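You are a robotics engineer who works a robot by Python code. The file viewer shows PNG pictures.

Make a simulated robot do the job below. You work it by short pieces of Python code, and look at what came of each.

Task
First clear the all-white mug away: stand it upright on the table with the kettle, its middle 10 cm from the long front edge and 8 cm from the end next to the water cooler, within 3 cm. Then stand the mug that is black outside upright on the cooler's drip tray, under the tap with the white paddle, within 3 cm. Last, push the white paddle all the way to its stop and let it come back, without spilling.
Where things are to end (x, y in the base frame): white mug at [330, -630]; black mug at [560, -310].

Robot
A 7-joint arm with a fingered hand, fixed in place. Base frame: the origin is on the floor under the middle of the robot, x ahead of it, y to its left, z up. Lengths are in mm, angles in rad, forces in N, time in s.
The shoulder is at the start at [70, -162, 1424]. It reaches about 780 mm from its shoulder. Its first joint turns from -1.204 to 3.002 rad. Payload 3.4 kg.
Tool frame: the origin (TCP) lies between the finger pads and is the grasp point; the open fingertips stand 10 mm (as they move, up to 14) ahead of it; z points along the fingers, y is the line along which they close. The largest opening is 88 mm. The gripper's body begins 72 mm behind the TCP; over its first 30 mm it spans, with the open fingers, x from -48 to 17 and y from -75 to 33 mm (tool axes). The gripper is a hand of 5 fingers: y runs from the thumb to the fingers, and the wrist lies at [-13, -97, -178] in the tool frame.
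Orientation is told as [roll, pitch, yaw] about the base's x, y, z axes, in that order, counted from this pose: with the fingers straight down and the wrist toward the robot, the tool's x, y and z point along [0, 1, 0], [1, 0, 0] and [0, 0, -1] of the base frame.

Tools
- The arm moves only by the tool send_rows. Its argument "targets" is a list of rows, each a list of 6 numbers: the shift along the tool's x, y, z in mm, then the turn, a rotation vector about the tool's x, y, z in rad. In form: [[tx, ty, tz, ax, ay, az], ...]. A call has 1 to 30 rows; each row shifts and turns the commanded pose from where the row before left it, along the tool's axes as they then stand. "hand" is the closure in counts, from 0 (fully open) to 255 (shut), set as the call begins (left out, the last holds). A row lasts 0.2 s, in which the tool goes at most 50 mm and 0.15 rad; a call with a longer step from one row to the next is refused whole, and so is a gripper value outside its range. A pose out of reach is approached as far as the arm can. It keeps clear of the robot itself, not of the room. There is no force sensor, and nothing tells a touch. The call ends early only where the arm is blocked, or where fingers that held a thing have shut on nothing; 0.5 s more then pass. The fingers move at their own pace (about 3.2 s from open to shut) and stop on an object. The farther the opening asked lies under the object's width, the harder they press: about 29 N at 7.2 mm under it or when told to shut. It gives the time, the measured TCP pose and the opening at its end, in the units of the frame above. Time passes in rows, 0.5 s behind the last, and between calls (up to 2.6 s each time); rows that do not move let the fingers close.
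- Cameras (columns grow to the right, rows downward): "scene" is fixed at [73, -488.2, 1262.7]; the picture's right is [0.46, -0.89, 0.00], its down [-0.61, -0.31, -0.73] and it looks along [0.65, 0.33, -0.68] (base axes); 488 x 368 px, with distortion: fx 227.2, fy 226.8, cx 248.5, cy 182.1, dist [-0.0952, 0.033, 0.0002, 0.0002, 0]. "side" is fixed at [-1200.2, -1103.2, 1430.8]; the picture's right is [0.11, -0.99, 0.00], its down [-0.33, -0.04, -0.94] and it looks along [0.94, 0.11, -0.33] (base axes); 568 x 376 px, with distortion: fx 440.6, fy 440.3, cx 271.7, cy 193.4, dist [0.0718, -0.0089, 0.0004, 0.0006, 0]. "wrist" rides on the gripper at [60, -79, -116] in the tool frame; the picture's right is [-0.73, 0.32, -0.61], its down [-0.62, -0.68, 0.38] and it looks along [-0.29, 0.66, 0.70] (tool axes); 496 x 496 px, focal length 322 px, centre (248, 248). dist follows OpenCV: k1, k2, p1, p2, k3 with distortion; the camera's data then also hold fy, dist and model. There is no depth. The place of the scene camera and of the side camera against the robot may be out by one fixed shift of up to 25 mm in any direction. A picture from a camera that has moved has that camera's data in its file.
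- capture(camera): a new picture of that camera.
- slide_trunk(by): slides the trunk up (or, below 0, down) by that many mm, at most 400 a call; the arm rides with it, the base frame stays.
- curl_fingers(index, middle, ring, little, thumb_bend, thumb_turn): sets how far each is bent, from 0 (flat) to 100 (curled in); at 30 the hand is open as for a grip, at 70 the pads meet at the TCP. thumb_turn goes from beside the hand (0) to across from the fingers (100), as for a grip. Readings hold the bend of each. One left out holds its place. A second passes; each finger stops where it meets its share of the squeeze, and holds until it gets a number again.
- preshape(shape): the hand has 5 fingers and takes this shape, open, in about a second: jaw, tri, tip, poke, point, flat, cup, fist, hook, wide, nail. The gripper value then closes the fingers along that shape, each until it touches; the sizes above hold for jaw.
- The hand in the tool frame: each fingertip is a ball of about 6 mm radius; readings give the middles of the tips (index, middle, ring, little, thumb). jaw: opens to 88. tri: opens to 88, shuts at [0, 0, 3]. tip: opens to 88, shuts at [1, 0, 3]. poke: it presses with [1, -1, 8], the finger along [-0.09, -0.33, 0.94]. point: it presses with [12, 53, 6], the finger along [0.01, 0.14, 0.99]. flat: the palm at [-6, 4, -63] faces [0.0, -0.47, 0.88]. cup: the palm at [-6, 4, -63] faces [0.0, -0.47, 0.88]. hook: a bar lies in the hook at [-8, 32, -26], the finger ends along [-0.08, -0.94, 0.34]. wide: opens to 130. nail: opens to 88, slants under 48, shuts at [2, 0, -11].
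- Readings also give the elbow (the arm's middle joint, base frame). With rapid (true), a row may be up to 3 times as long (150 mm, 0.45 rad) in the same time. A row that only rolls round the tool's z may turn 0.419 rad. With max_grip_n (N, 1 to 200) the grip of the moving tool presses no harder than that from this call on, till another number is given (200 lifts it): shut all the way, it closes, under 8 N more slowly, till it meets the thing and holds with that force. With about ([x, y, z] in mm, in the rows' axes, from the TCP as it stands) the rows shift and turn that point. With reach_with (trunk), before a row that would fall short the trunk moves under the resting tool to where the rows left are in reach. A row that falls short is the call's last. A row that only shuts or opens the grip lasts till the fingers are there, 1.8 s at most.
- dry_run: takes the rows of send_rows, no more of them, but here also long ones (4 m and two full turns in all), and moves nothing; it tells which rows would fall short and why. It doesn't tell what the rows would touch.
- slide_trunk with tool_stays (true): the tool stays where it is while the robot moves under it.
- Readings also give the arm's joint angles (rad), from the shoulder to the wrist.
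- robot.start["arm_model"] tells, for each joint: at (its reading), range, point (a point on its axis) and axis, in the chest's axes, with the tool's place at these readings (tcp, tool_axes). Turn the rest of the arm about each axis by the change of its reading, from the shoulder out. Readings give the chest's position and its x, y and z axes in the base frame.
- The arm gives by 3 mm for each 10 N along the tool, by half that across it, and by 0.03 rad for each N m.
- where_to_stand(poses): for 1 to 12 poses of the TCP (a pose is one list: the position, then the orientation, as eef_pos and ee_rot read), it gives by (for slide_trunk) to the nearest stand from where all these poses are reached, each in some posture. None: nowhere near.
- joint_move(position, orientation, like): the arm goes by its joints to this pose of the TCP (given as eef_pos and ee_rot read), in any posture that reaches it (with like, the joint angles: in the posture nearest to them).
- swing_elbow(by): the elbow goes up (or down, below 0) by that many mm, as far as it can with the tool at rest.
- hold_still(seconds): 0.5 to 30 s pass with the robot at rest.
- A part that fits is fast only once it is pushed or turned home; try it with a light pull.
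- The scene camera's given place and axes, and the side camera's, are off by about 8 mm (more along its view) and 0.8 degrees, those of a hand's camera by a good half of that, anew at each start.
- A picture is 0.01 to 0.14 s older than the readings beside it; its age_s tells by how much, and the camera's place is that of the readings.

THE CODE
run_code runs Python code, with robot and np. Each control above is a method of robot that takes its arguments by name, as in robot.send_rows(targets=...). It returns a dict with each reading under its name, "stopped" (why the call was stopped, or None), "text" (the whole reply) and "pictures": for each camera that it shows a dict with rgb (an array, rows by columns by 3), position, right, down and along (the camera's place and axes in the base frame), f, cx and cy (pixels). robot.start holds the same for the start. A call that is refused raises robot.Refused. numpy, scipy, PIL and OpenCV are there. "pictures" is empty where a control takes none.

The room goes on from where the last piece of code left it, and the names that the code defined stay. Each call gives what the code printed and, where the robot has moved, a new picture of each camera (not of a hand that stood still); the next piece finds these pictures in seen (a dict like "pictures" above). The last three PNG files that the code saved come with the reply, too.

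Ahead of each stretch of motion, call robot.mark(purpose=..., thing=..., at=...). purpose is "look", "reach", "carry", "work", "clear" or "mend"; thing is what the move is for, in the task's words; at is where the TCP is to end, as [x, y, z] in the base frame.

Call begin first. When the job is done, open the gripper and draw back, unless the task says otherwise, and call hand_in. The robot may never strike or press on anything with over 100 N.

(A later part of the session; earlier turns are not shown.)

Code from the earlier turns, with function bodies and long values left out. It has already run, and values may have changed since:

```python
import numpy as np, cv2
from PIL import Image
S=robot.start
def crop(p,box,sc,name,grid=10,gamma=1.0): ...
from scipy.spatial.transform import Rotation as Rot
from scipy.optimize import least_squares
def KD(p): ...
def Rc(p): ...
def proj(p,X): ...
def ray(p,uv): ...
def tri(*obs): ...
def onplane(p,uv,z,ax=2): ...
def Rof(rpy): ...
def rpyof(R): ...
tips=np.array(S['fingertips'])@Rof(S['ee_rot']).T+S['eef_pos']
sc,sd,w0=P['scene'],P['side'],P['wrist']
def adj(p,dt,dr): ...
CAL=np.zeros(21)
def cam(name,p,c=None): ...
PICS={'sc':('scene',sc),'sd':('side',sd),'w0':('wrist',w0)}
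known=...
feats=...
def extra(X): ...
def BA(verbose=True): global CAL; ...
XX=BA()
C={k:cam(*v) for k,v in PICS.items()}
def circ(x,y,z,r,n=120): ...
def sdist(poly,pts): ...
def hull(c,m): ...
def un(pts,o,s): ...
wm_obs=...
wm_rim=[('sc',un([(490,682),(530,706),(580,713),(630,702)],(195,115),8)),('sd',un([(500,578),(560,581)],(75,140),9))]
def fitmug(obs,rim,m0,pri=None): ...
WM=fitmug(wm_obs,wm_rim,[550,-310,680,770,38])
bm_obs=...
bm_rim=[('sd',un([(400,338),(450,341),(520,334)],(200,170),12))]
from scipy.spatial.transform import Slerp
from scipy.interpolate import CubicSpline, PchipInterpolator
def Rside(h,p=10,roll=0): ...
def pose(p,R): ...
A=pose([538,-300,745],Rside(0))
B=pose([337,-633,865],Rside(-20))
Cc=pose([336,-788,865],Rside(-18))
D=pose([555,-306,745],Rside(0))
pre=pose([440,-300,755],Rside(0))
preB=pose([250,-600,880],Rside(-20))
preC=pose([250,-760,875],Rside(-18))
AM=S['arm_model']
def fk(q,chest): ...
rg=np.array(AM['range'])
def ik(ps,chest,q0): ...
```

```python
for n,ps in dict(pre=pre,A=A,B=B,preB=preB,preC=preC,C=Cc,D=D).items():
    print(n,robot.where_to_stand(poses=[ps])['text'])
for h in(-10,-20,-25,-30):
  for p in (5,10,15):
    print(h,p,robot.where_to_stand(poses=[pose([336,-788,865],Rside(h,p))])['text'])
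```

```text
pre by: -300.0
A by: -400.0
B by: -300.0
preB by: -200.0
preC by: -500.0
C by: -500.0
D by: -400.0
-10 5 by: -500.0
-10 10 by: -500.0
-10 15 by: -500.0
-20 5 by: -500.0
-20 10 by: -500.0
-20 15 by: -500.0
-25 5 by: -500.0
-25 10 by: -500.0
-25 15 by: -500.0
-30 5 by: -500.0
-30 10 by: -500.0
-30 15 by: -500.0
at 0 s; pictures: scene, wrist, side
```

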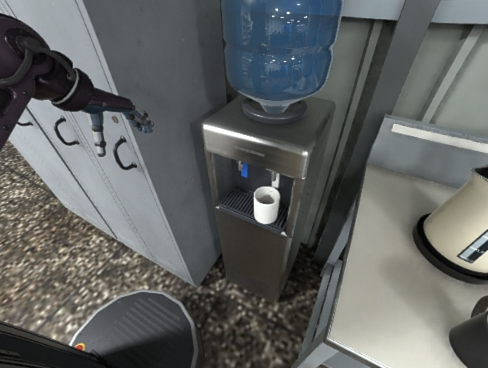

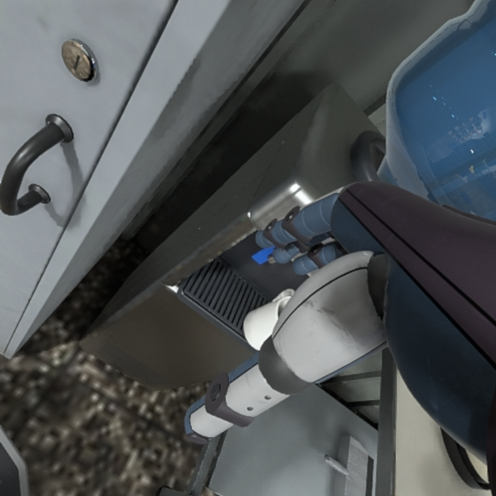

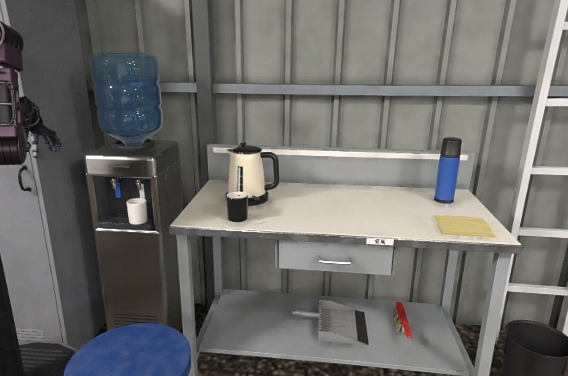

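```python
LAST=S
def cur(): return np.array(LAST['eef_pos'],float),Rof(LAST['ee_rot'])
def show(r):
    global LAST; LAST=r
    R=Rof(r['ee_rot']);B=np.array([[0,0,1],[0,-1,0],[1,0,0.]]).T
    print('t',r['time'],'pos',r['eef_pos'],'hpr',Rot.from_matrix(R@B.T).as_euler('ZYX',degrees=True).round(2),'w',r['gripper_width'],'stopped',r['stopped'])
    print(' q',r['joint angles'],'elbow',r['elbow'],'chest',r['chest position']);print(' bend',r['bend'],'tips',r['fingertips'])
    return r
def plan(wps,v=40,w=0.12,start=None,ramp=2.0,nmin=2):
    """smooth path through waypoints [(pos,R)], eased; returns rows and poses"""
    p0,R0_=start or cur()
    Ps=np.array([p0]+[np.array(a,float) for a,b in wps]);Rs=Rot.from_matrix([R0_]+[b for a,b in wps])
    d=np.maximum(np.linalg.norm(np.diff(Ps,axis=0),axis=1)/v,(Rs[1:]*Rs[:-1].inv()).magnitude()/w)+1e-6
    s=np.r_[0,np.cumsum(d)];fp=PchipInterpolator(s,Ps);fr_=PchipInterpolator(s,(Rs*Rs[0].inv()).as_rotvec())
    fr=lambda u:Rot.from_rotvec(fr_(u))*Rs[0]
    u=np.linspace(0,s[-1],400);pp=fp(u);rr=fr(u)
    L=np.r_[0,np.cumsum(np.maximum(np.linalg.norm(np.diff(pp,axis=0),axis=1)/v,(rr[1:]*rr[:-1].inv()).magnitude()/w))]
    n=nmin
    while True:
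        k=np.arange(n)+.5; sp=np.minimum(1,np.minimum(k,n-k)/ramp) if ramp else np.ones(n)
        if sp.sum()>=L[-1]:break
        n+=1
    uu=np.interp(np.r_[0,np.cumsum(sp)]/sp.sum()*L[-1],L,u);pp=fp(uu);rr=fr(uu).as_matrix()
    rows=[list(map(float,np.r_[rr[i].T@(pp[i+1]-pp[i]),Rot.from_matrix(rr[i].T@rr[i+1]).as_rotvec()])) for i in range(n)]
    return rows,list(zip(pp,rr))
robot.mark(purpose='reach',thing='white mug',at=[440,-300,752])
show(robot.slide_trunk(by=-400))
rows,ps=plan([([375,-255,735],Slerp([0,1],Rot.from_matrix([cur()[1],Rside(0,8)]))(0.72).as_matrix()),([440,-300,752],Rside(0,8))],w=0.135)
print(len(rows));print(robot.dry_run(targets=rows)['text'])
```

```text
t 5.2 pos [307.4, -74.5, 634.8] hpr [ 63.55  89.87 -26.57] w 87.7 stopped None
 q [-0.372, 0.113, -0.417, 2.402, -0.297, -1.414, 0.367] elbow [-17.6, -186.1, 725.3] chest [-0.7, -1.5, 1022.6]
 bend [30.0, 30.0, 30.0, 30.0, 30.0, 97.0] tips [[4.7, 49.3, 2.5], [-8.3, 49.4, 3.2], [-23.1, 50.3, 0.1], [-36.1, 47.3, -16.1], [0.3, -49.6, 1.2]]
17
would fall short: row 4, 5 (row 4: joint 4 at its end (1 is at the shoulder); short by 12.0 mm and 0.07 rad; another posture of the arm reaches the last pose; with reach_with the robot looks for a place from which the rows are in reach)
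fingertips at the last pose, as now bent (base frame): [[442.0, -348.0, 757.0], [441.0, -349.0, 743.0], [436.0, -349.0, 730.0], [418.0, -347.0, 719.0], [440.0, -249.0, 752.0]]
at 5 s; pictures: scene, wrist, side
```

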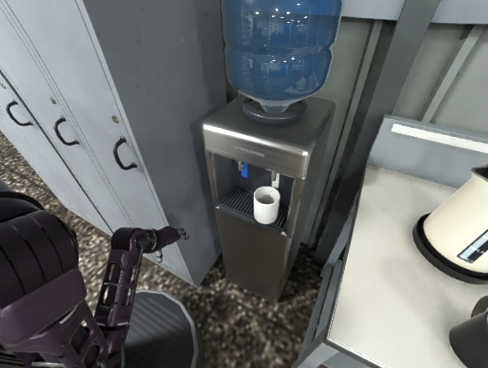

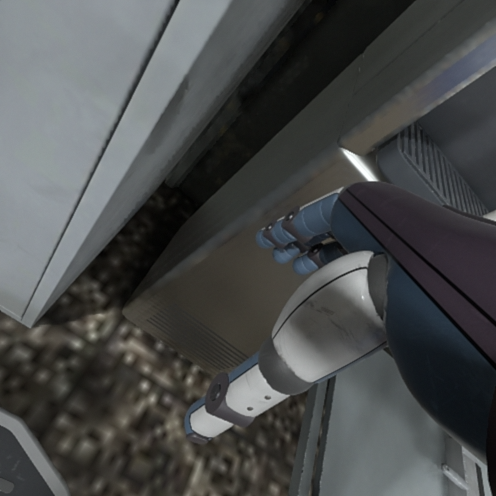

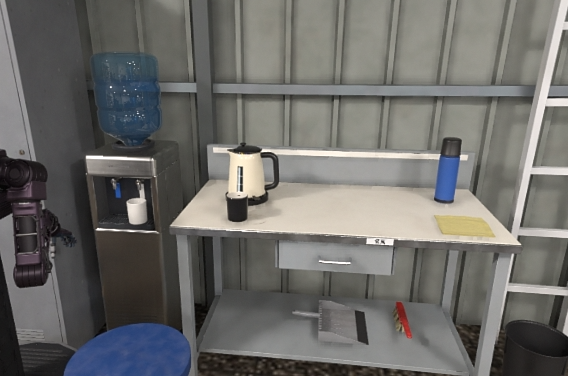

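```python
WR=np.array([-13,-97,-178.])
p0,Ra=cur();Rb=Rside(0,8);p1=np.array([445,-300,752.])
sl=Slerp([0,1],Rot.from_matrix([Ra,Rb]))
wps=[]
for t in (.25,.5,.75,1):
    R=sl(t).as_matrix();w=(p0+Ra@WR)*(1-t)+(p1+Rb@WR)*t+np.array([25,0,-15])*4*t*(1-t)
    wps.append((w-R@WR,R));print((w-R@WR).round(),w.round())
rows,ps=plan(wps,w=0.135)
print(len(rows));print(robot.dry_run(targets=rows)['text'])
```

```text
[390. -98. 650.] [ 243. -117.  789.]
[ 445. -148.  683.] [ 264. -146.  773.]
[ 465. -219.  721.] [ 272. -174.  765.]
[ 445. -300.  752.] [ 267. -203.  764.]
17
every row is in reach
fingertips at the last pose, as now bent (base frame): [[447.0, -348.0, 757.0], [446.0, -349.0, 743.0], [441.0, -349.0, 730.0], [424.0, -347.0, 719.0], [446.0, -249.0, 752.0]]
at 5 s; pictures: scene, wrist, side
```

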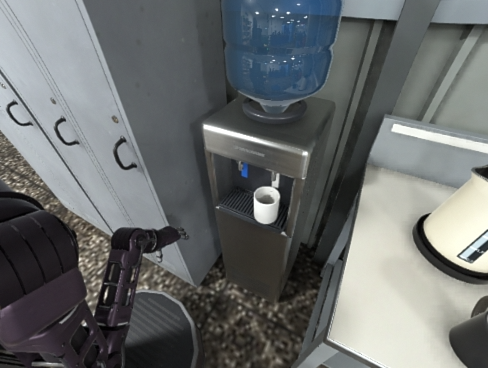

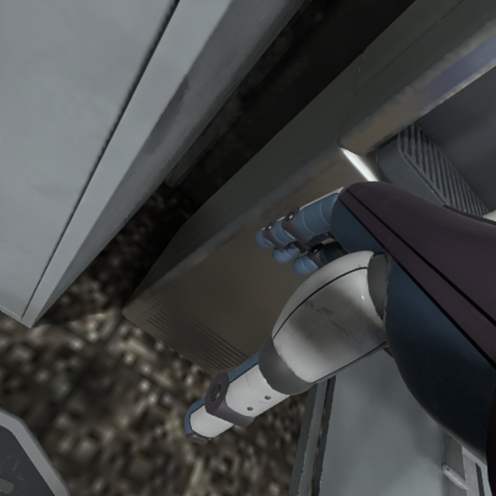

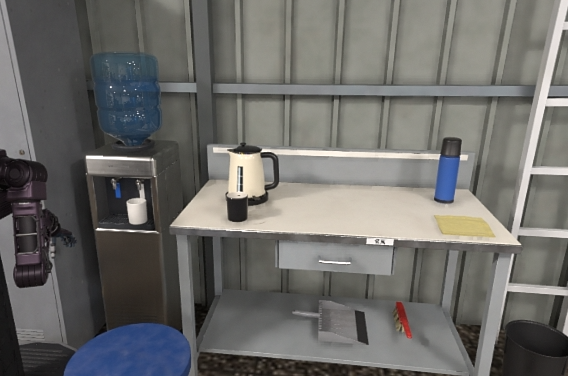

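```python
p1=np.array([432,-300,752.]);wps=[]
for t in (.25,.5,.75,1):
    R=sl(t).as_matrix();w=(p0+Ra@WR)*(1-t)+(p1+Rb@WR)*t+np.array([-8,0,-22])*4*t*(1-t)
    wps.append((w-R@WR,R))
rows,ps=plan(wps,w=0.135)
box=np.array([[x,y,z] for x in(-48,20) for y in(-75,75) for z in(-100,5)])
mx=max((box@R.T+p)[:,0].max() for p,R in ps);my=max((box@R.T+p)[:,1].max() for p,R in ps)
t=robot.dry_run(targets=rows)['text'];print(mx,my,len(rows),t)
if t.startswith('every row') and mx<485:
    robot.mark(purpose='reach',thing='white mug',at=[538,-300,745])
    show(robot.preshape(shape='wide'))
    show(robot.send_rows(targets=rows,hand=45))
```

```text
471.76558306469286 -51.07006510588132 17 every row is in reach
fingertips at the last pose, as now bent (base frame): [[434.0, -348.0, 757.0], [433.0, -349.0, 743.0], [428.0, -349.0, 730.0], [410.0, -347.0, 719.0], [432.0, -249.0, 752.0]]
t 6.1 pos [307.3, -74.6, 634.3] hpr [116.68  89.87  26.57] w 129.1 stopped None
 q [-0.372, 0.113, -0.417, 2.4, -0.297, -1.41, 0.368] elbow [-17.2, -184.6, 726.4] chest [-0.7, -1.5, 1022.9]
 bend [14.0, 16.0, 15.0, 4.0, 0.0, 100.0] tips [[4.7, 70.3, -12.0], [-9.4, 70.1, -9.1], [-23.1, 67.9, -11.3], [-36.8, 62.1, -28.2], [-0.4, -70.3, -12.4]]
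t 10.7 pos [431.5, -299.5, 753.1] hpr [-0.03  8.07 -0.12] w 108.8 stopped None
 q [-0.342, 0.147, 0.047, 2.168, -0.976, -0.78, 2.562] elbow [-4.7, -206.7, 726.3] chest [-0.7, -1.6, 1023.5]
 bend [24.0, 24.0, 22.0, 16.0, 0.0, 100.0] tips [[4.8, 59.0, -4.1], [-9.4, 59.9, -1.7], [-23.1, 59.8, -4.7], [-36.5, 57.4, -23.1], [0.7, -60.3, -3.8]]
at 11 s; pictures: scene, wrist, side
```

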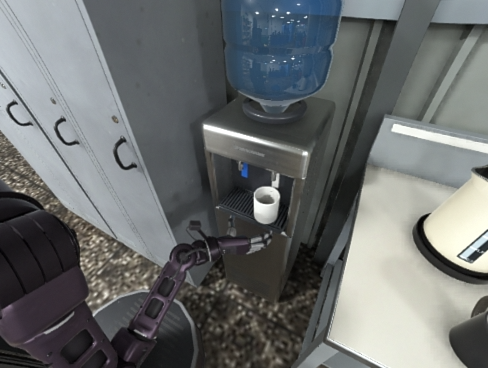

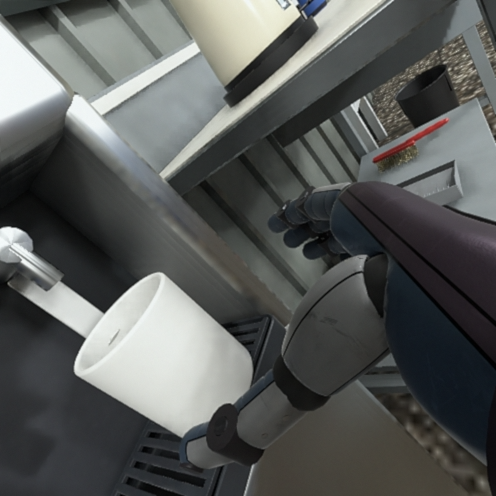

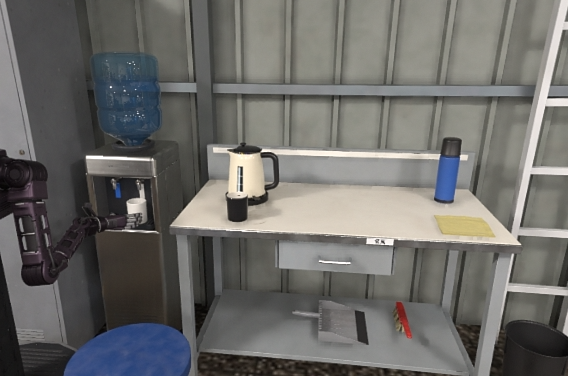

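```python
w1=seen['wrist'];PICS['w1']=('wrist',w1);C['w1']=cam('wrist',w1);sc1=seen['scene'];sd1=seen['side'];L1=LAST
def over(c,box,s,name,curves,gamma=0.8,grid=20):
    im=crop(c,box,s,None,grid,gamma)
    for cu in curves:
        cu=np.atleast_2d(cu);cu=cu[(cu-c['position'])@c['along']>10]
        if len(cu)==0: continue
        uv=((proj(c,cu)-box[:2]+.5)*s).astype(np.int32)
        if len(uv)==1: cv2.circle(im,tuple(map(int,uv[0])),3,(255,0,0),-1)
        else: cv2.polylines(im,[uv],False,(255,0,0),1)
    Image.fromarray(im).save(name)
def mugc(m): return [circ(m[0],m[1],m[2],m[4]),circ(m[0],m[1],m[3],m[4])]
def tipsw(r=None):
    r=r or LAST; return np.array(r['fingertips'])@Rof(r['ee_rot']).T+r['eef_pos']
over(C['w1'],(0,200,300,496),4,'a.png',mugc(WM)+[circ(560,-306,815,6),[[582,-317,765],[582,-295,765]]])
over(C['w1'],(0,0,340,250),3,'b.png',[[[231,-551,799],[802,-551,799]],[[515,-377,883],[515,-377,648]]])
over(cam('scene',sc1),(170,180,310,280),7,'c.png',[t for t in tipsw()])
```

```text
at 11 s; pictures: a.png, b.png, c.png
```

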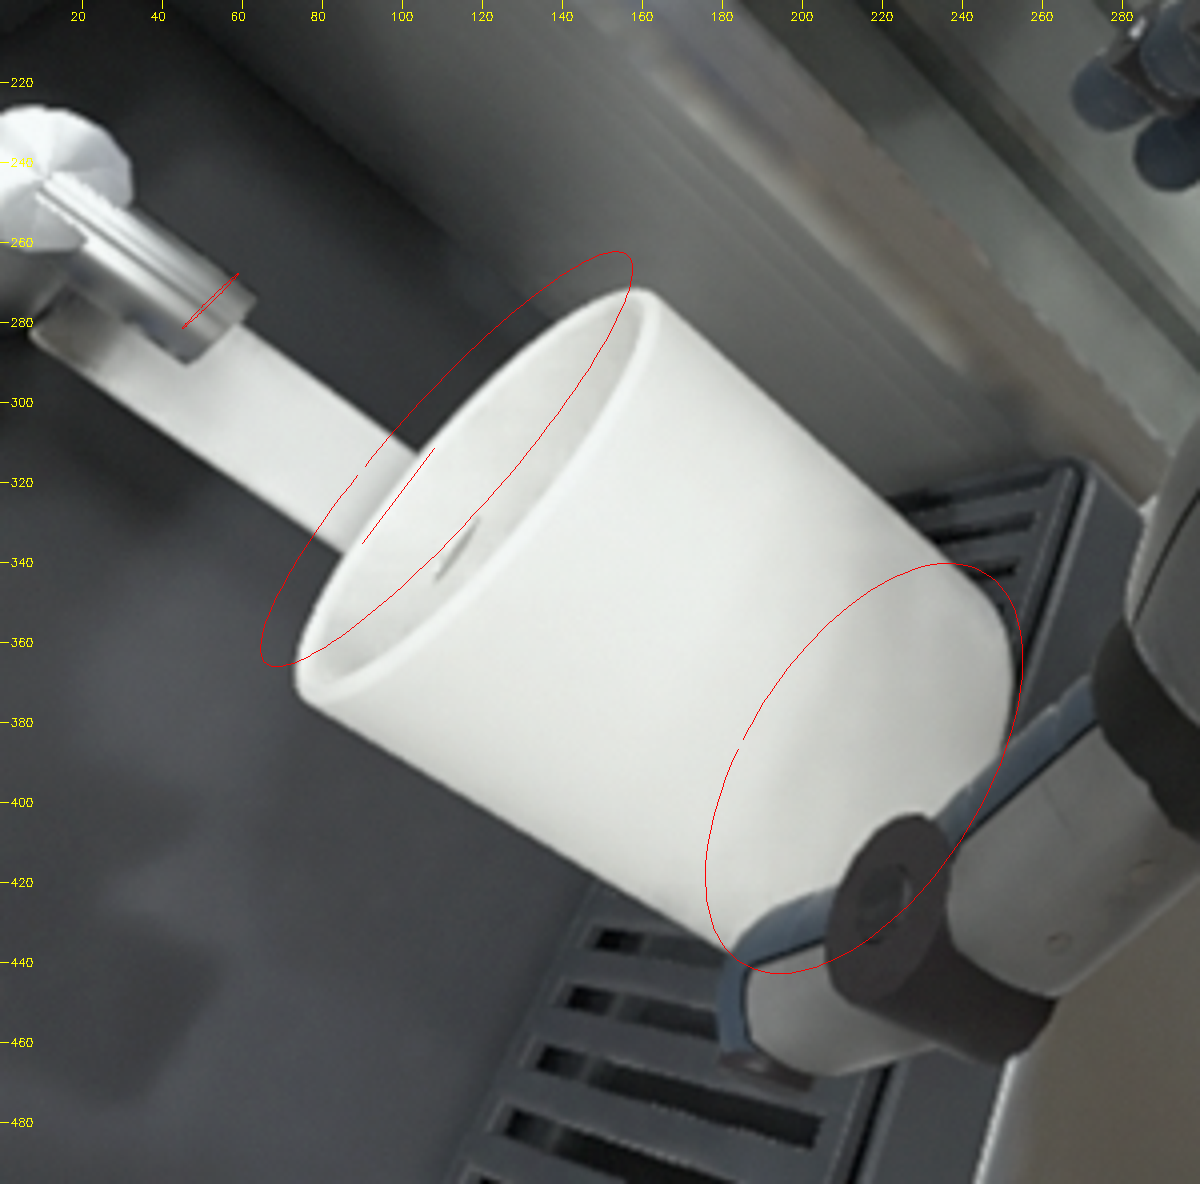

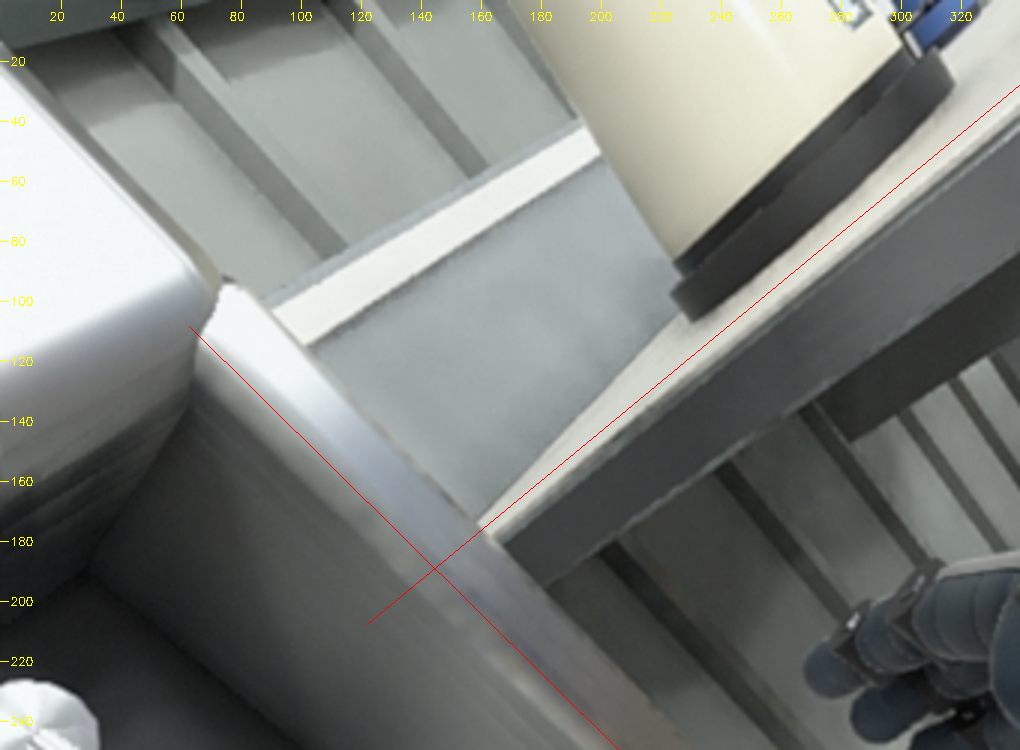

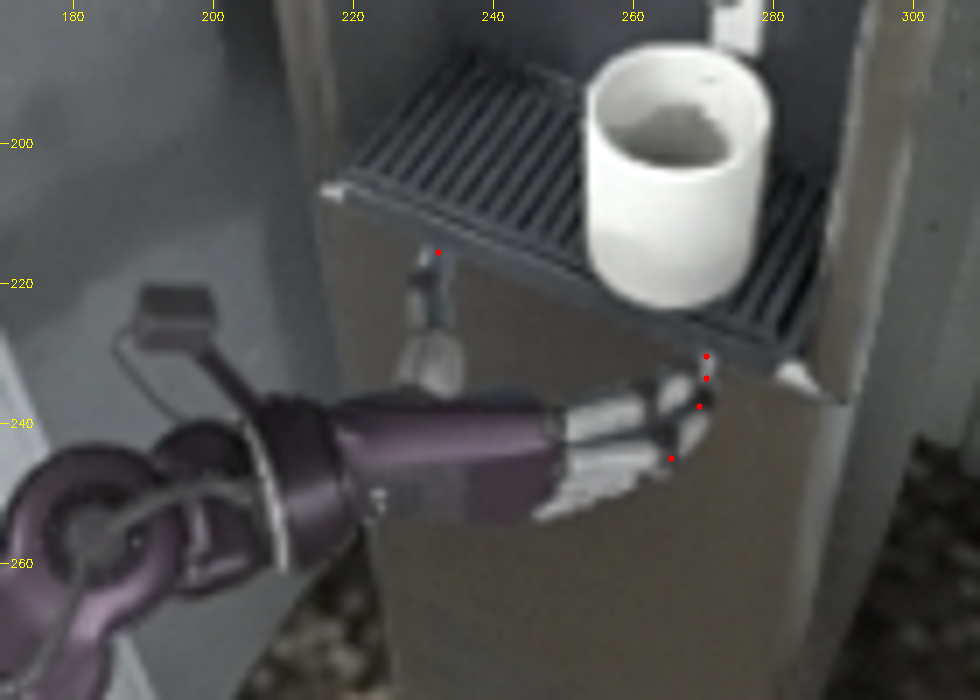

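```python
t1=tipsw(L1)
known+=[('sc',t1[4],un((437,254),(170,180),7),1),('sc',t1[0],un((706,361),(170,180),7),1),('w1',t1[0],un((1108,95),(0,200),4),2),('w1',t1[1],un((1170,155),(0,200),4),2)]
feats['wsp']=[('sc',(272.9,178.6)),('sd',(139.2,188.8)),('w1',(55.0,282.3))]
feats['bsp']=[('sc',(239.7,168.8)),('sd',(114.1,188.4)),('w0',(270.5,259.3))]
wm_obs.append(('w1',un([(655,296),(780,410),(900,520),(990,603),(1012,690),(1003,750),(730,950),(600,873),(450,787),(315,708),(296,670),(345,553),(418,455),(520,355),(620,290)],(0,200),4)))
wm_rim.append(('w1',un([(632,350),(560,480),(480,575),(400,650),(345,682)],(0,200),4)))
tab_edge=un([(500,537),(700,372),(1000,132)],(0,0),3)
def sdist(poly,pts):
    poly=np.asarray(poly,float);a=poly;b=np.roll(poly,-1,0);out=[]
    area=np.sum(a[:,0]*b[:,1]-a[:,1]*b[:,0])
    for p in pts:
        d=b-a;t=np.clip(((p-a)*d).sum(1)/np.maximum((d*d).sum(1),1e-12),0,1);e=p-(a+t[:,None]*d);n=np.linalg.norm(e,axis=1);i=n.argmin()
        out.append(n[i]*np.sign((d[i,0]*e[i,1]-d[i,1]*e[i,0])*area))
    return np.array(out)
def hull(c,m):
    x,y,z0,z1,r=m[:5]
    pts=proj(c,np.r_[circ(x,y,z0,r-3),circ(x,y,z0+4,r),circ(x,y,z1-1.5,r),circ(x,y,z1,r-1.5)])
    return pts[cv2.convexHull(pts.astype(np.float32),returnPoints=False).ravel()]
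def ldist(c,A_,B_,pts):
    a,b=proj(c,[A_,B_]);d=(b-a)/np.linalg.norm(b-a);e=pts-a;return d[0]*e[:,1]-d[1]*e[:,0]
def BA2():
    global CAL,WM
    names=list(feats);x0=np.concatenate([CAL]+[XX[n] for n in names]+[WM[:5],[.5]])
    sig=np.array([14]*3+[6]*3+[.01]*3+[6]*3+[.01]*3+[3]*3+[.006]*3)
    def res(x,pr=False):
        c=x[:21];C={k:cam(*v,c) for k,v in PICS.items()};X={n:x[21+3*i:24+3*i] for i,n in enumerate(names)};m=x[-6:]
        r=list(c/sig)
        for k,Xk,uv,s in known:
            e=(proj(C[k],Xk)[0]-uv); r+=list(e/s)
            if pr: print('known',k,e.round(1),end='; ')
        for n in names:
            es=[proj(C[k],X[n])[0]-uv for k,uv in feats[n]]
            for e in es: r+=list(e/0.7)
            if pr: print(n,X[n].round(1),[e.round(1).tolist() for e in es])
        e=np.concatenate([sdist(hull(C[k],m),pts)+m[5] for k,pts in wm_obs]+[sdist(proj(C[k],circ(m[0],m[1],m[3],m[4]-3.5)),pts)*.5 for k,pts in wm_rim])
        e2=ldist(C['w1'],X['tfl']*.7+.3*X['tbl'],X['tbl'],tab_edge)
        if pr: print(m,e.round(1),e2)
        return np.array(r+extra(X)+list(e/.7)+list(e2/1.5))
    s=least_squares(res,x0,x_scale=np.concatenate([sig,np.ones(len(x0)-21)*10]),loss='soft_l1',f_scale=2,max_nfev=25)
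    CAL=s.x[:21];WM=s.x[-6:-1];res(s.x,True);print(CAL)
    return {n:s.x[21+3*i:24+3*i] for i,n in enumerate(names)}
XX=BA2();C={k:cam(*v) for k,v in PICS.items()}
yc=XX['wsp'][1]
for x in (572,576,580,584,588):
    print(x,[onplane(C['w1'],un(a,(0,200),4),x,0).tolist() for a in[(28,335),(345,553),(243,323),(418,455)]])
print('tray back',[onplane(C['w1'],un(a,(0,200),4),WM[2]) for a in[(590,895),(445,1175)]],'tray front',[onplane(C['w1'],un(a,(0,200),4),WM[2]) for a in[(1085,470),(868,1175)]],'right',onplane(C['w1'],un((900,490),(0,200),4),WM[2]))
print('alcove back top corner',[onplane(C['w1'],un((88,570),(0,0),3),y,1) for y in (-370,-376)])
```

```text
known sc [0.4 0.6]; known sc [-0.3 -0.7]; known sc [-0.6 -0.3]; known sc [-1.  0.]; known sd [0.4 0.2]; known sd [ 0.1 -0.2]; known sd [-0.3 -0.1]; known sd [-0.1 -0.3]; known w0 [1.8 3.3]; known w0 [0.8 2.2]; known w0 [1. 3.]; known w0 [3.6 1.2]; known sc [ 0.3 -0.5]; known sc [ 0.1 -1. ]; known w1 [-1.  -3.6]; known w1 [-2.2 -2.4]; bpl [ 584.1 -183.6  762.8] [[0.3, -0.7], [0.3, -0.0], [-0.4, 0.3]]
bpr [ 584.4 -205.4  762.7] [[-0.1, -0.2], [-0.2, 0.2], [0.2, 0.0]]
wsp [ 564.1 -304.7  813. ] [[0.3, 0.3], [-0.1, 0.6], [-0.1, -0.2]]
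bsp [ 560.4 -193.9  813.3] [[0.4, -0.0], [0.1, 0.1], [-0.3, 0.0]]
tfl [ 231.2 -551.7  794.9] [[0.2, -0.1], [-0.3, 0.6]]
tbl [ 805.3 -552.3  794.9] [[-0.3, 0.3], [0.2, -0.2]]
tfr [  231.8 -1749.7   794.8] [[0.3, -0.1]]
tbr [  804.5 -1751.7   794.9] [[-0.4, -0.2]]
lock [ 388.7   73.9 1006.1] [[-0.1, 0.4], [0.1, -0.1]]
h1 [388.6  72.4 948.8] [[0.3, -0.0], [-0.0, 0.1], [-0.2, -0.6]]
h2 [388.6  72.2 858.9] [[0.4, -0.3], [-0.2, -0.0]]
lf [396.8  22.8  -2. ] [[-0.2, 0.0], [0.1, 0.0]]
[ 531.811 -299.123  677.449  771.922   39.013    0.277] [ 0.   0.2  0.5  0.  -0.   0.6  0.1  0.  -0.2 -0.6 -0.3 -0.1 -0.1 -0.
  0.2 -0.   0.   0.4 -0.1 -0.3 -0.  -0.1  0.3  0.3  0.3 -0.1 -0.2 -0.4
 -0.  -0.8  0.1  1.1  1.4 -0.  -0.3  2.6  1.7 -0.  -1.2 -0.7 -0.6 -0.7
  0.  -0.8 -0.5 -0.2 -0.1 -0.  -0.2 -0.4 -0.4 -1.  -1.2 -1.6 -1.6] [-0.58   0.298 -0.33 ]
[ 8.725 11.72   5.684  3.864  3.382  0.653 -0.004  0.007 -0.002 -2.183
 -1.277  0.371  0.001  0.003  0.004 -0.78  -4.003 -2.72  -0.001  0.001
 -0.001]
572 [[572.0, -289.2, 833.1], [572.0, -289.1, 771.5], [572.0, -310.8, 810.7], [572.0, -310.4, 771.7]]
576 [[576.0, -290.3, 833.1], [576.0, -290.2, 770.6], [576.0, -312.2, 810.4], [576.0, -311.9, 770.8]]
580 [[580.0, -291.4, 833.2], [580.0, -291.3, 769.7], [580.0, -313.7, 810.1], [580.0, -313.4, 769.9]]
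584 [[584.0, -292.5, 833.3], [584.0, -292.5, 768.7], [584.0, -315.2, 809.8], [584.0, -314.8, 769.0]]
588 [[588.0, -293.7, 833.3], [588.0, -293.6, 767.8], [588.0, -316.7, 809.5], [588.0, -316.3, 768.1]]
tray back [array([ 606.5, -270.4,  677.4]), array([ 607.1, -219.5,  677.4])] tray front [array([ 498.5, -361.2,  677.4]), array([ 494. , -238.8,  677.4])] right [ 560.  -366.8  677.4]
alcove back top corner [array([ 612.1, -370. ,  875.3]), array([ 623.6, -376. ,  877.1])]
at 11 s; pictures: none, as the robot has not moved
```

```python
robot.mark(purpose='reach',thing='white mug',at=[541,-299,741])
rows,ps=plan([([490,-298.5,744],Rside(0,6.5)),([541,-298.5,741],Rside(0,6))],v=22)
t=robot.dry_run(targets=rows)['text'];print(len(rows),t)
if t.startswith('every row'):
    show(robot.send_rows(targets=rows,hand=62))
    L2=LAST;w2=robot.capture(camera='wrist')['pictures']['wrist']
    show(robot.send_rows(targets=[[0]*6],hand=255,max_grip_n=25));print(LAST['text'])
```

```text
8 every row is in reach
fingertips at the last pose, as now bent (base frame): [[537.0, -357.0, 746.0], [538.0, -358.0, 732.0], [534.0, -358.0, 718.0], [514.0, -355.0, 707.0], [537.0, -238.0, 741.0]]
t 12.7 pos [540.9, -297.4, 739.7] hpr [-0.1   5.95  0.29] w 98.4 stopped None
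 q [0.012, 0.11, 0.021, 1.778, -1.058, -0.716, 2.635] elbow [102.3, -197.5, 716.9] chest [0.4, -1.2, 1024.5]
 bend [27.0, 27.0, 26.0, 23.0, 13.0, 97.0] tips [[4.7, 54.5, -1.0], [-9.3, 54.8, 0.5], [-23.3, 54.9, -3.4], [-35.3, 52.8, -20.1], [-0.6, -54.8, -0.7]]
t 14.5 pos [540.5, -298.7, 741.3] hpr [-0.23  6.    0.12] w 74.2 stopped None
 q [0.012, 0.11, 0.023, 1.777, -1.063, -0.716, 2.637] elbow [102.3, -197.5, 716.9] chest [0.3, -1.3, 1024.5]
 bend [33.0, 38.0, 38.0, 38.0, 36.0, 97.0] tips [[4.5, 45.2, 3.4], [-10.1, 42.0, 2.7], [-23.0, 42.6, -0.4], [-36.1, 42.7, -13.4], [0.8, -43.4, 3.1]]
time: 14.5
eef_pos: [540.5, -298.7, 741.3]
ee_rot: [1.466, 0.002, -1.575]
gripper_width: 74.2
shape: wide
bend: [33.0, 38.0, 38.0, 38.0, 36.0, 97.0]
fingertips: [[4.5, 45.2, 3.4], [-10.1, 42.0, 2.7], [-23.0, 42.6, -0.4], [-36.1, 42.7, -13.4], [0.8, -43.4, 3.1]]
joint angles: [0.012, 0.11, 0.023, 1.777, -1.063, -0.716, 2.637]
elbow: [102.3, -197.5, 716.9]
joints allow a turn about the tool's z of: [1.745, -4.887]
trunk travel left (down, up): [-510.0, 430.0]
chest position: [0.3, -1.3, 1024.5]
chest axes: [[1.0, -0.0001, 0.0], [0.0001, 1.0, 0.0015], [0.0, -0.0015, 1.0]]
at 14 s; pictures: scene, wrist, side
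```

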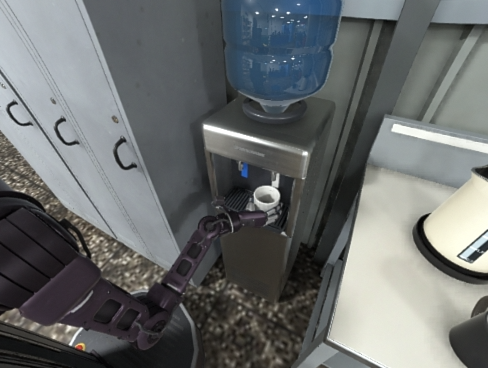

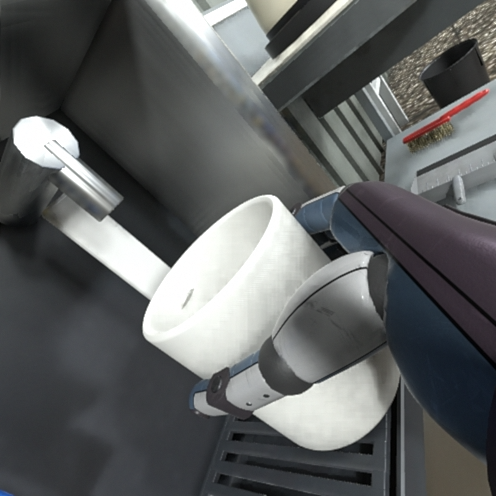

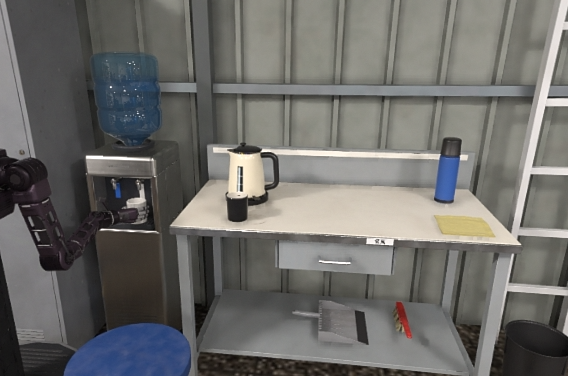

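```python
w3=seen['wrist'];L3=LAST;PICS['w2']=('wrist',w2);PICS['w3']=('wrist',w3);C={k:cam(*v) for k,v in PICS.items()}
pad=[[585,-293,833],[585,-293,763],[585,-315.5,763],[585,-315.5,833]]
over(C['w2'],(0,80,420,496),3,'a.png',mugc(WM)+[circ(*XX['wsp'],8),pad])
over(C['w3'],(0,80,420,496),3,'b.png',mugc(WM)+[circ(*XX['wsp'],8),pad])
over(cam('scene',seen['scene']),(180,150,310,250),7,'c.png',[t for t in tipsw()]+mugc(WM))
```

```text
at 14 s; pictures: a.png, b.png, c.png
```

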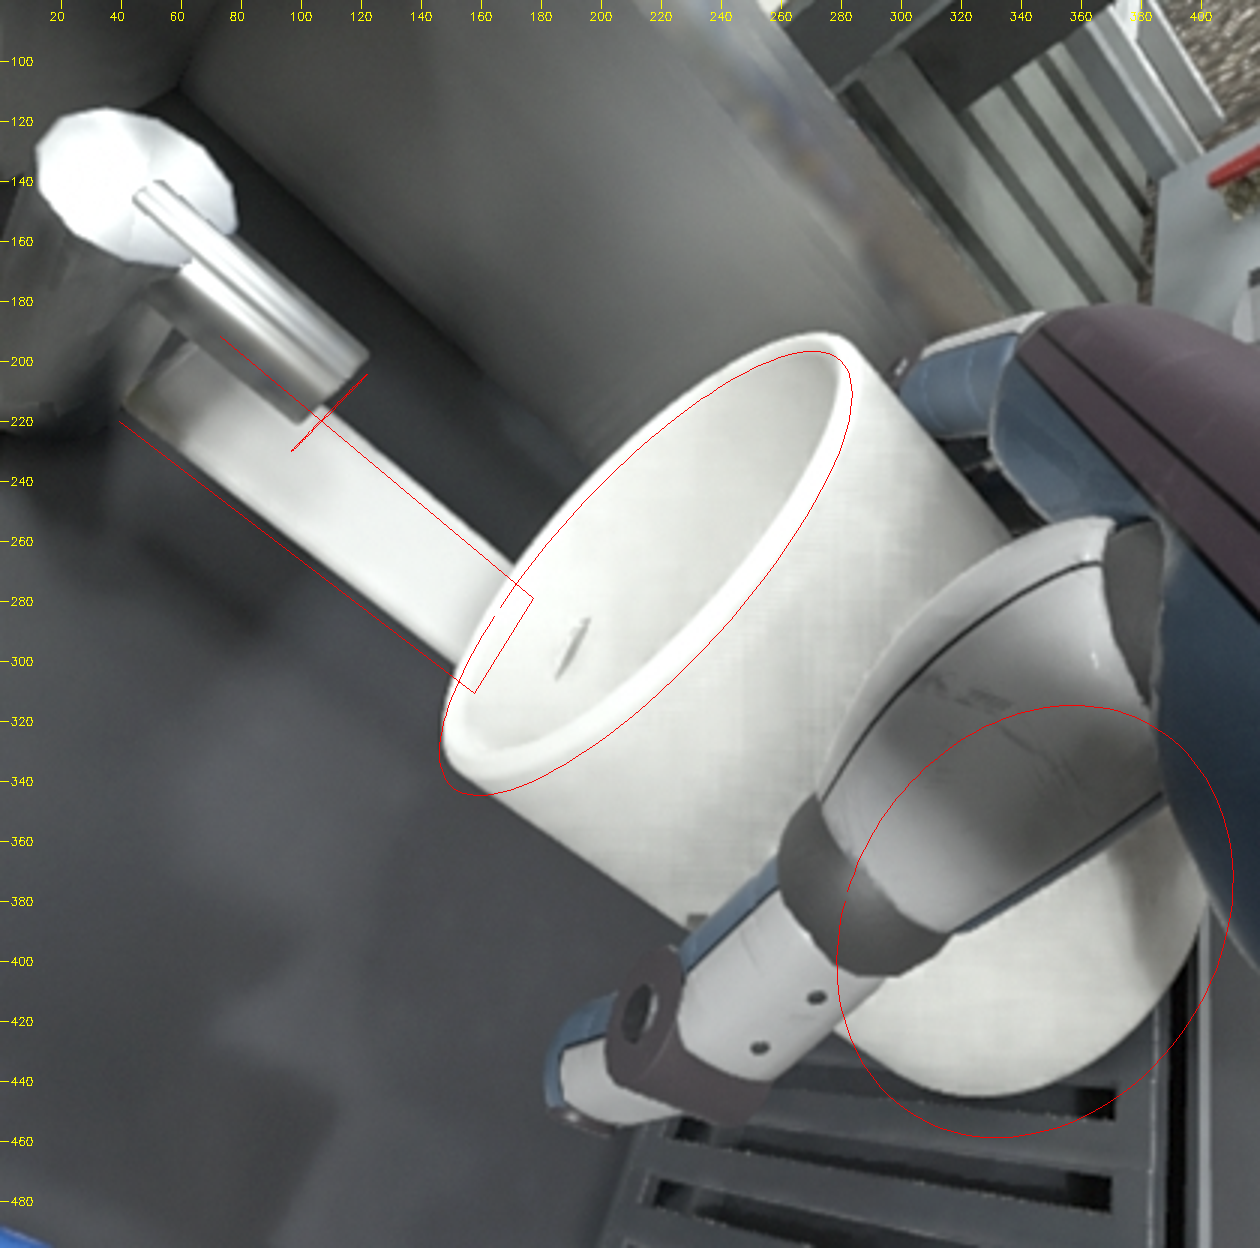

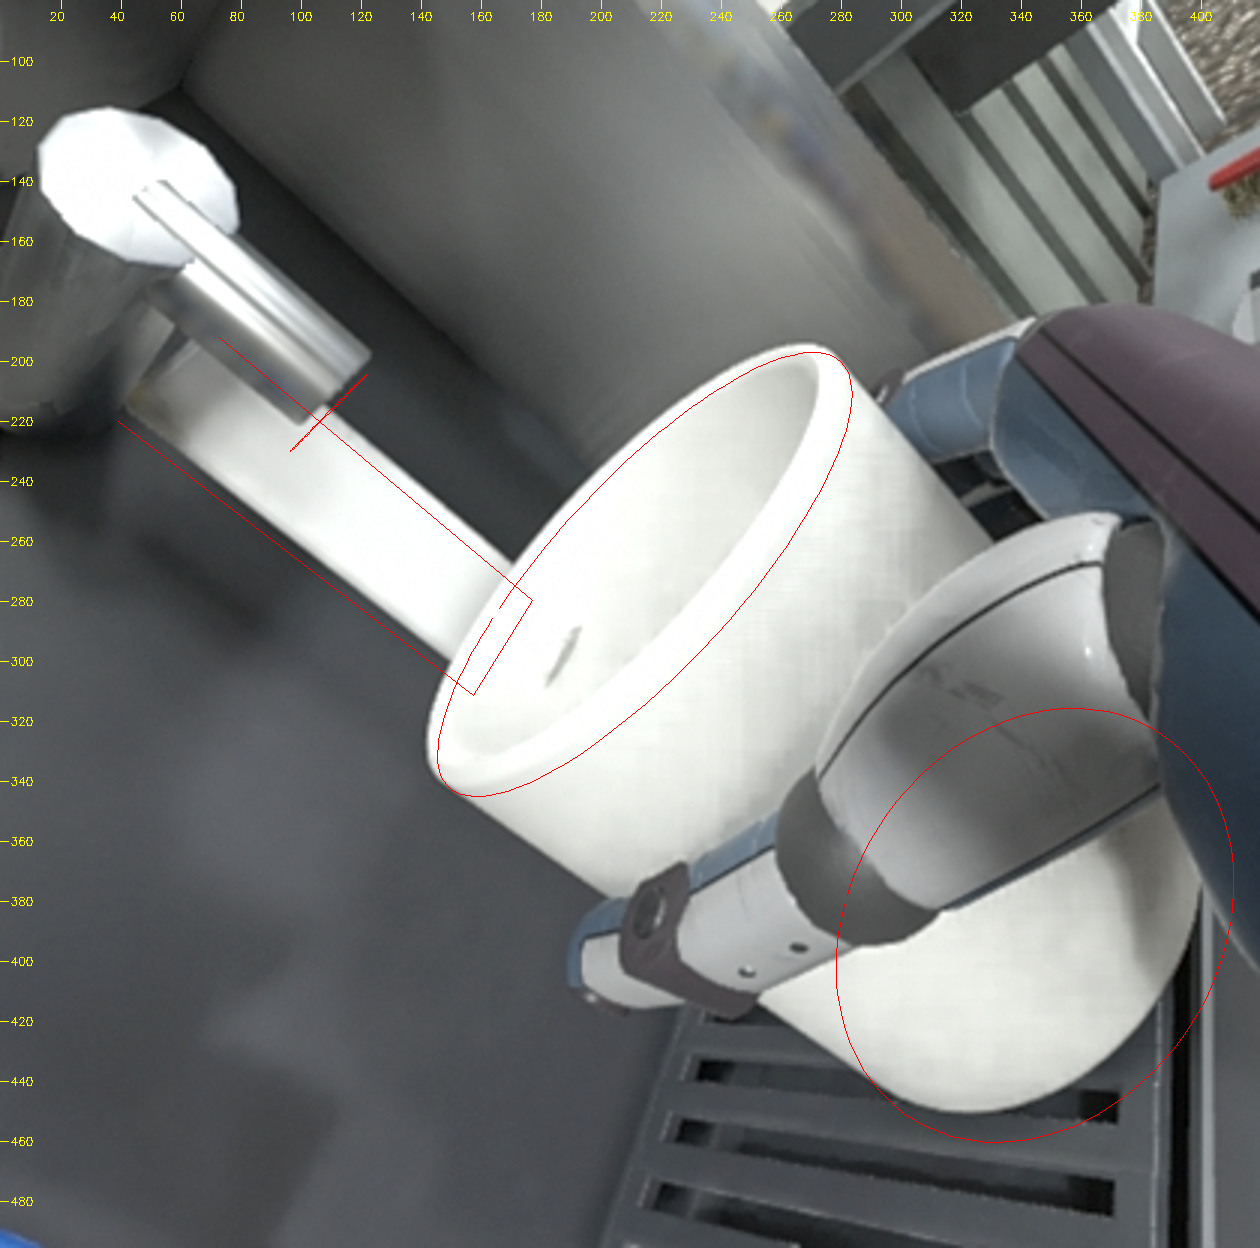

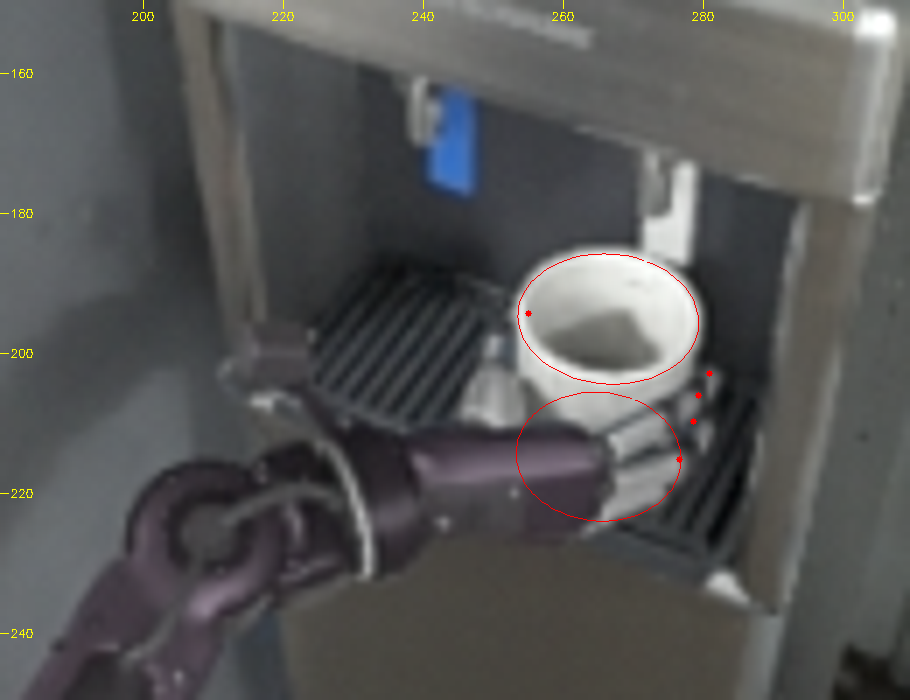

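```python
U1=lambda a:un(a,(0,200),4);U2=lambda a:un(a,(0,80),3)
feats['wsp'].append(('w2',U2((335,390))))
new={'wptl':[('w1',U1((28,335))),('w2',U2((120,409)))],'tapf':[('w1',U1((45,175))),('w2',U2((143,187)))],
'btc':[('w1',un((88,570),(0,0),3)),('w2',U2((178,88)))],'mark':[('w1',U1((457,548))),('w2',U2((573,648))),('sc',un((612,611),(195,115),8))]}
for n,o in new.items():
    feats[n]=o;XX[n]=tri(*[(C[k],uv) for k,uv in o])[0]
wm_obs.append(('w2',U2([(450,768),(560,840),(680,922),(441,730),(515,567),(620,450),(730,365),(815,332),(855,352),(930,442),(1005,530),(900,1073),(985,1097),(1080,1072),(1160,1000),(1198,925)])))
wm_rim.append(('w2',U2([(490,748),(600,698),(700,606),(790,488),(836,385)])))
def hull(c,m):
    x,y,z0,z1,r=m[:5]
    pts=proj(c,np.r_[circ(x,y,z0,r-4.5),circ(x,y,z0+2,r-2),circ(x,y,z0+6,r),circ(x,y,z1-1.5,r),circ(x,y,z1,r-1.5)])
    return pts[cv2.convexHull(pts.astype(np.float32),returnPoints=False).ravel()]
XX=BA2();C={k:cam(*v) for k,v in PICS.items()}
for y in (WM[1]+5,WM[1]-5):
    print([onplane(C['w0'],un(a,(150,180),5),y,1).tolist() for a in[(610,607),(650,565),(680,547),(700,545),(722,555)]])
for x in (582,585,588):
    print(x,[onplane(C['w2'],U2(a),x,0).tolist() for a in[(120,409),(450,661),(326,406),(515,567)]],[onplane(C['w1'],U1(a),x,0).tolist() for a in[(28,335),(345,553),(243,323),(418,455)]])
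```

```text
known sc [0.1 0.2]; known sc [-0.5 -0.6]; known sc [-0.8 -0.3]; known sc [-1.1 -0.1]; known sd [0.4 0.3]; known sd [0.2 0. ]; known sd [-0.3  0.1]; known sd [-0.  -0.1]; known w0 [1.8 1.6]; known w0 [ 0.9 -0. ]; known w0 [1.1 0.3]; known w0 [10.4 -3. ]; known sc [0.4 0.2]; known sc [ 0.5 -0.7]; known w1 [-1.6 -5.3]; known w1 [-2.7 -4.5]; bpl [ 584.8 -184.2  766.5] [[0.4, -0.8], [0.5, -0.4], [-0.7, 0.4]]
bpr [ 584.7 -205.9  766.3] [[-0.1, -0.3], [-0.0, -0.2], [0.0, 0.1]]
wsp [ 560.  -305.2  815.5] [[-0.1, 0.9], [-0.2, 0.7], [-0.0, -0.9], [-0.2, 0.4]]
bsp [ 560.6 -194.8  816. ] [[0.5, -0.0], [0.3, -0.0], [-0.5, 0.1]]
tfl [ 230.8 -549.3  793.3] [[0.6, -0.2], [-0.6, 1.1]]
tbl [ 808.4 -551.5  793.7] [[-0.8, 0.2], [0.4, 0.3]]
tfr [  231.3 -1746.5   793.1] [[0.5, -0.2]]
tbr [  807.4 -1749.5   793.3] [[-0.7, -0.1]]
lock [ 390.9   74.5 1007.7] [[-0.1, 0.2], [0.0, -0.0]]
h1 [392.   73.7 949.6] [[0.6, -0.1], [-0.1, 0.1], [-0.1, -0.6]]
h2 [392.1  73.5 861.3] [[0.4, -0.6], [-0.2, 0.1]]
lf [415.   32.7  -4.4] [[0.3, -0.9], [-0.1, 0.4]]
wptl [ 584.8 -295.   835.6] [[0.0, 0.0], [-0.0, -0.0]]
tapf [ 552.6 -305.7  849.8] [[-0.1, -0.0], [0.1, 0.0]]
btc [ 611.4 -373.9  877.5] [[-0.5, -0.1], [0.4, 0.1]]
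mark [ 566.  -299.8  759.5] [[-0.2, -0.6], [0.1, 0.4], [-0.1, 0.2]]
[ 530.833 -298.798  680.13   774.551   38.946    0.292] [ 0.2  0.3  0.5  0.1  0.2  0.6  0.2  0.  -0.3 -0.7 -0.4 -0.1  0.   0.
  0.3 -0.2 -0.2  0.4 -0.1 -0.3  0.1  0.  -0.4 -0.7 -0.3 -0.3 -0.4 -0.4
  0.1 -0.7  0.9  2.6  2.1 -0.2 -1.2  0.9  0.6 -0.3 -0.8 -0.4 -0.3 -0.1
  1.1  0.4 -1.4  1.1  1.4 -2.1 -1.2  0.   0.5 -1.7 -1.6 -0.   1.1  1.6
 -0.2 -0.8  0.4  1.5 -0.4 -0.2 -0.1 -0.1 -0.3 -0.5 -1.3 -1.8 -1.7 -1.8
 -1.7  0.5  0.  -0.1 -0.5 -1.9] [ 0.745  0.453 -1.908]
[ 6.974 12.945 -0.565  1.471  1.544  0.755 -0.016  0.005 -0.008 -0.217
  0.627 -0.859 -0.003  0.002  0.002 -2.958 -1.851 -4.524 -0.008 -0.01
 -0.024]
[[590.5, -293.8, 699.9], [604.6, -293.8, 718.6], [607.0, -293.8, 735.0], [602.9, -293.8, 747.5], [591.8, -293.8, 762.6]]
[[603.5, -303.8, 684.0], [618.0, -303.8, 703.4], [620.5, -303.8, 720.4], [616.2, -303.8, 733.3], [604.7, -303.8, 749.0]]
582 [[582.0, -293.5, 835.3], [582.0, -292.7, 772.1], [582.0, -316.8, 814.7], [582.0, -315.7, 771.1]] [[582.0, -294.1, 835.6], [582.0, -293.0, 771.6], [582.0, -316.4, 812.0], [582.0, -315.4, 771.4]]
585 [[585.0, -295.1, 835.7], [585.0, -294.2, 771.2], [585.0, -318.8, 814.7], [585.0, -317.7, 770.2]] [[585.0, -295.0, 835.7], [585.0, -293.9, 770.9], [585.0, -317.6, 811.8], [585.0, -316.6, 770.7]]
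588 [[588.0, -296.6, 836.0], [588.0, -295.7, 770.3], [588.0, -320.8, 814.7], [588.0, -319.7, 769.3]] [[588.0, -295.9, 835.7], [588.0, -294.8, 770.2], [588.0, -318.8, 811.6], [588.0, -317.7, 770.1]]
at 14 s; pictures: none, as the robot has not moved
```

```python
pg,Rg=cur()
mug_t=Rg.T@(np.array([531,-297.5,679])-pg);print('mug bottom centre in tool',mug_t)
Rz=lambda d:Rot.from_euler('z',d,degrees=True).as_matrix()
RB=Rz(-20)@Rg;pB=np.array([330,-630,797])-RB@mug_t;print(pB)
wps=[([516,-298.7,745],Rg),([468,-303,764],Rz(-1)@Rg),([410,-370,848],Rz(-7)@Rg),([368,-490,897],Rz(-14)@Rg),([345,-595,897],Rz(-19)@Rg),(pB+[0,0,20],RB)]
rows,ps=plan(wps,v=30,ramp=4)
t=robot.dry_run(targets=rows)['text'];print(len(rows),t)
if t.startswith('every row'):
    robot.mark(purpose='carry',thing='white mug',at=pB.round().tolist())
    show(robot.send_rows(targets=rows))
```

```text
mug bottom centre in tool [-62.955  -1.035  -2.936]
[ 338.517 -634.377  859.3  ]
21 every row is in reach
fingertips at the last pose, as now bent (base frame): [[328.0, -678.0, 884.0], [327.0, -674.0, 869.0], [323.0, -672.0, 856.0], [310.0, -669.0, 845.0], [358.0, -594.0, 880.0]]
t 19.1 pos [340.6, -634.0, 878.1] hpr [-20.17   6.06   0.06] w 74.5 stopped None
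 q [-0.459, 0.649, 0.864, 1.936, -0.15, -0.757, 2.395] elbow [-16.3, -367.4, 804.0] chest [0.1, -2.6, 1024.7]
 bend [33.0, 39.0, 39.0, 40.0, 36.0, 98.0] tips [[4.6, 46.6, 3.2], [-8.8, 39.3, 3.3], [-24.3, 39.8, 1.4], [-35.8, 40.5, -12.0], [0.3, -45.1, 2.1]]
at 19 s; pictures: scene, wrist, side
```

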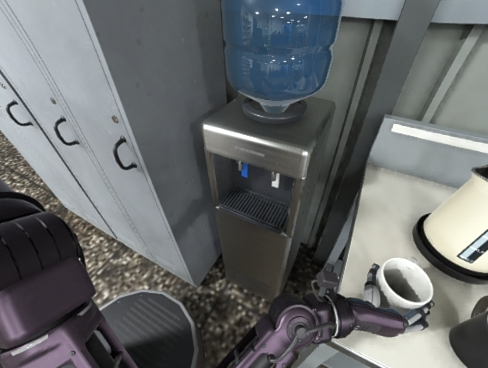

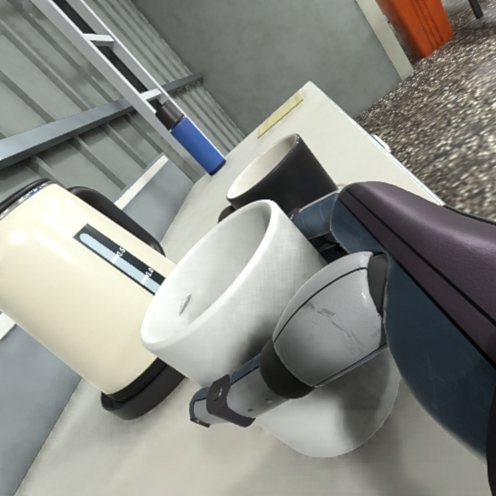

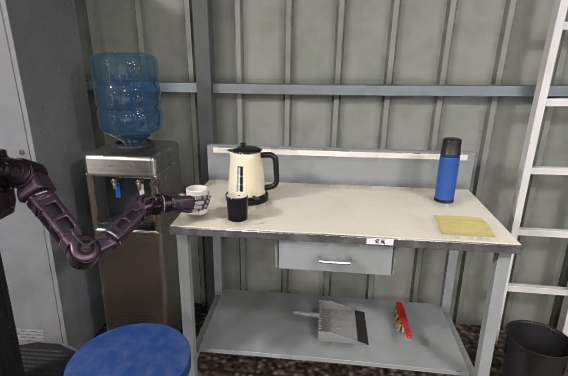

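```python
w4,sc4,sd4=seen['wrist'],seen['scene'],seen['side'];L4=LAST;PICS['w4']=('wrist',w4);C={k:cam(*v) for k,v in PICS.items()}
p,R=cur();mb=p+R@mug_t;m4=[mb[0],mb[1],mb[2],mb[2]+95,39];print(m4)
tab=[XX[n] for n in('tfl','tfr','tbr','tbl','tfl')]
BM=fitmug(bm_obs,bm_rim,[330,-780,800,890,38],lambda m:[m[3]-m[2]-95,(m[4]-38.7)*2])
over(C['w4'],(90,60,460,480),3,'a.png',mugc(m4)+mugc(BM)+[tab,[[231,-800,793],[231,-1746,793]]])
over(cam('scene',sc4),(310,230,488,368),6,'b.png',[t for t in tipsw()]+mugc(m4)+mugc(BM))
over(cam('side',sd4),(150,165,270,245),9,'c.png',[t for t in tipsw()]+mugc(m4)+mugc(BM)+[tab])
```

```text
[np.float64(331.9987158498901), np.float64(-629.6692520849108), np.float64(815.8084072007706), np.float64(910.8084072007706), 39]
[ 322.9 -783.3  798.4  893.3   38.7] [ 0.2  0.5  0.7  0.6  0.4  0.1  0.4 -0.1 -0.3 -0.2 -0.7  0.9  0.1 -0.6
 -0.2  0.1 -0.4 -0.  -0.1 -0.3 -0.   0. ]
at 19 s; pictures: a.png, b.png, c.png
```

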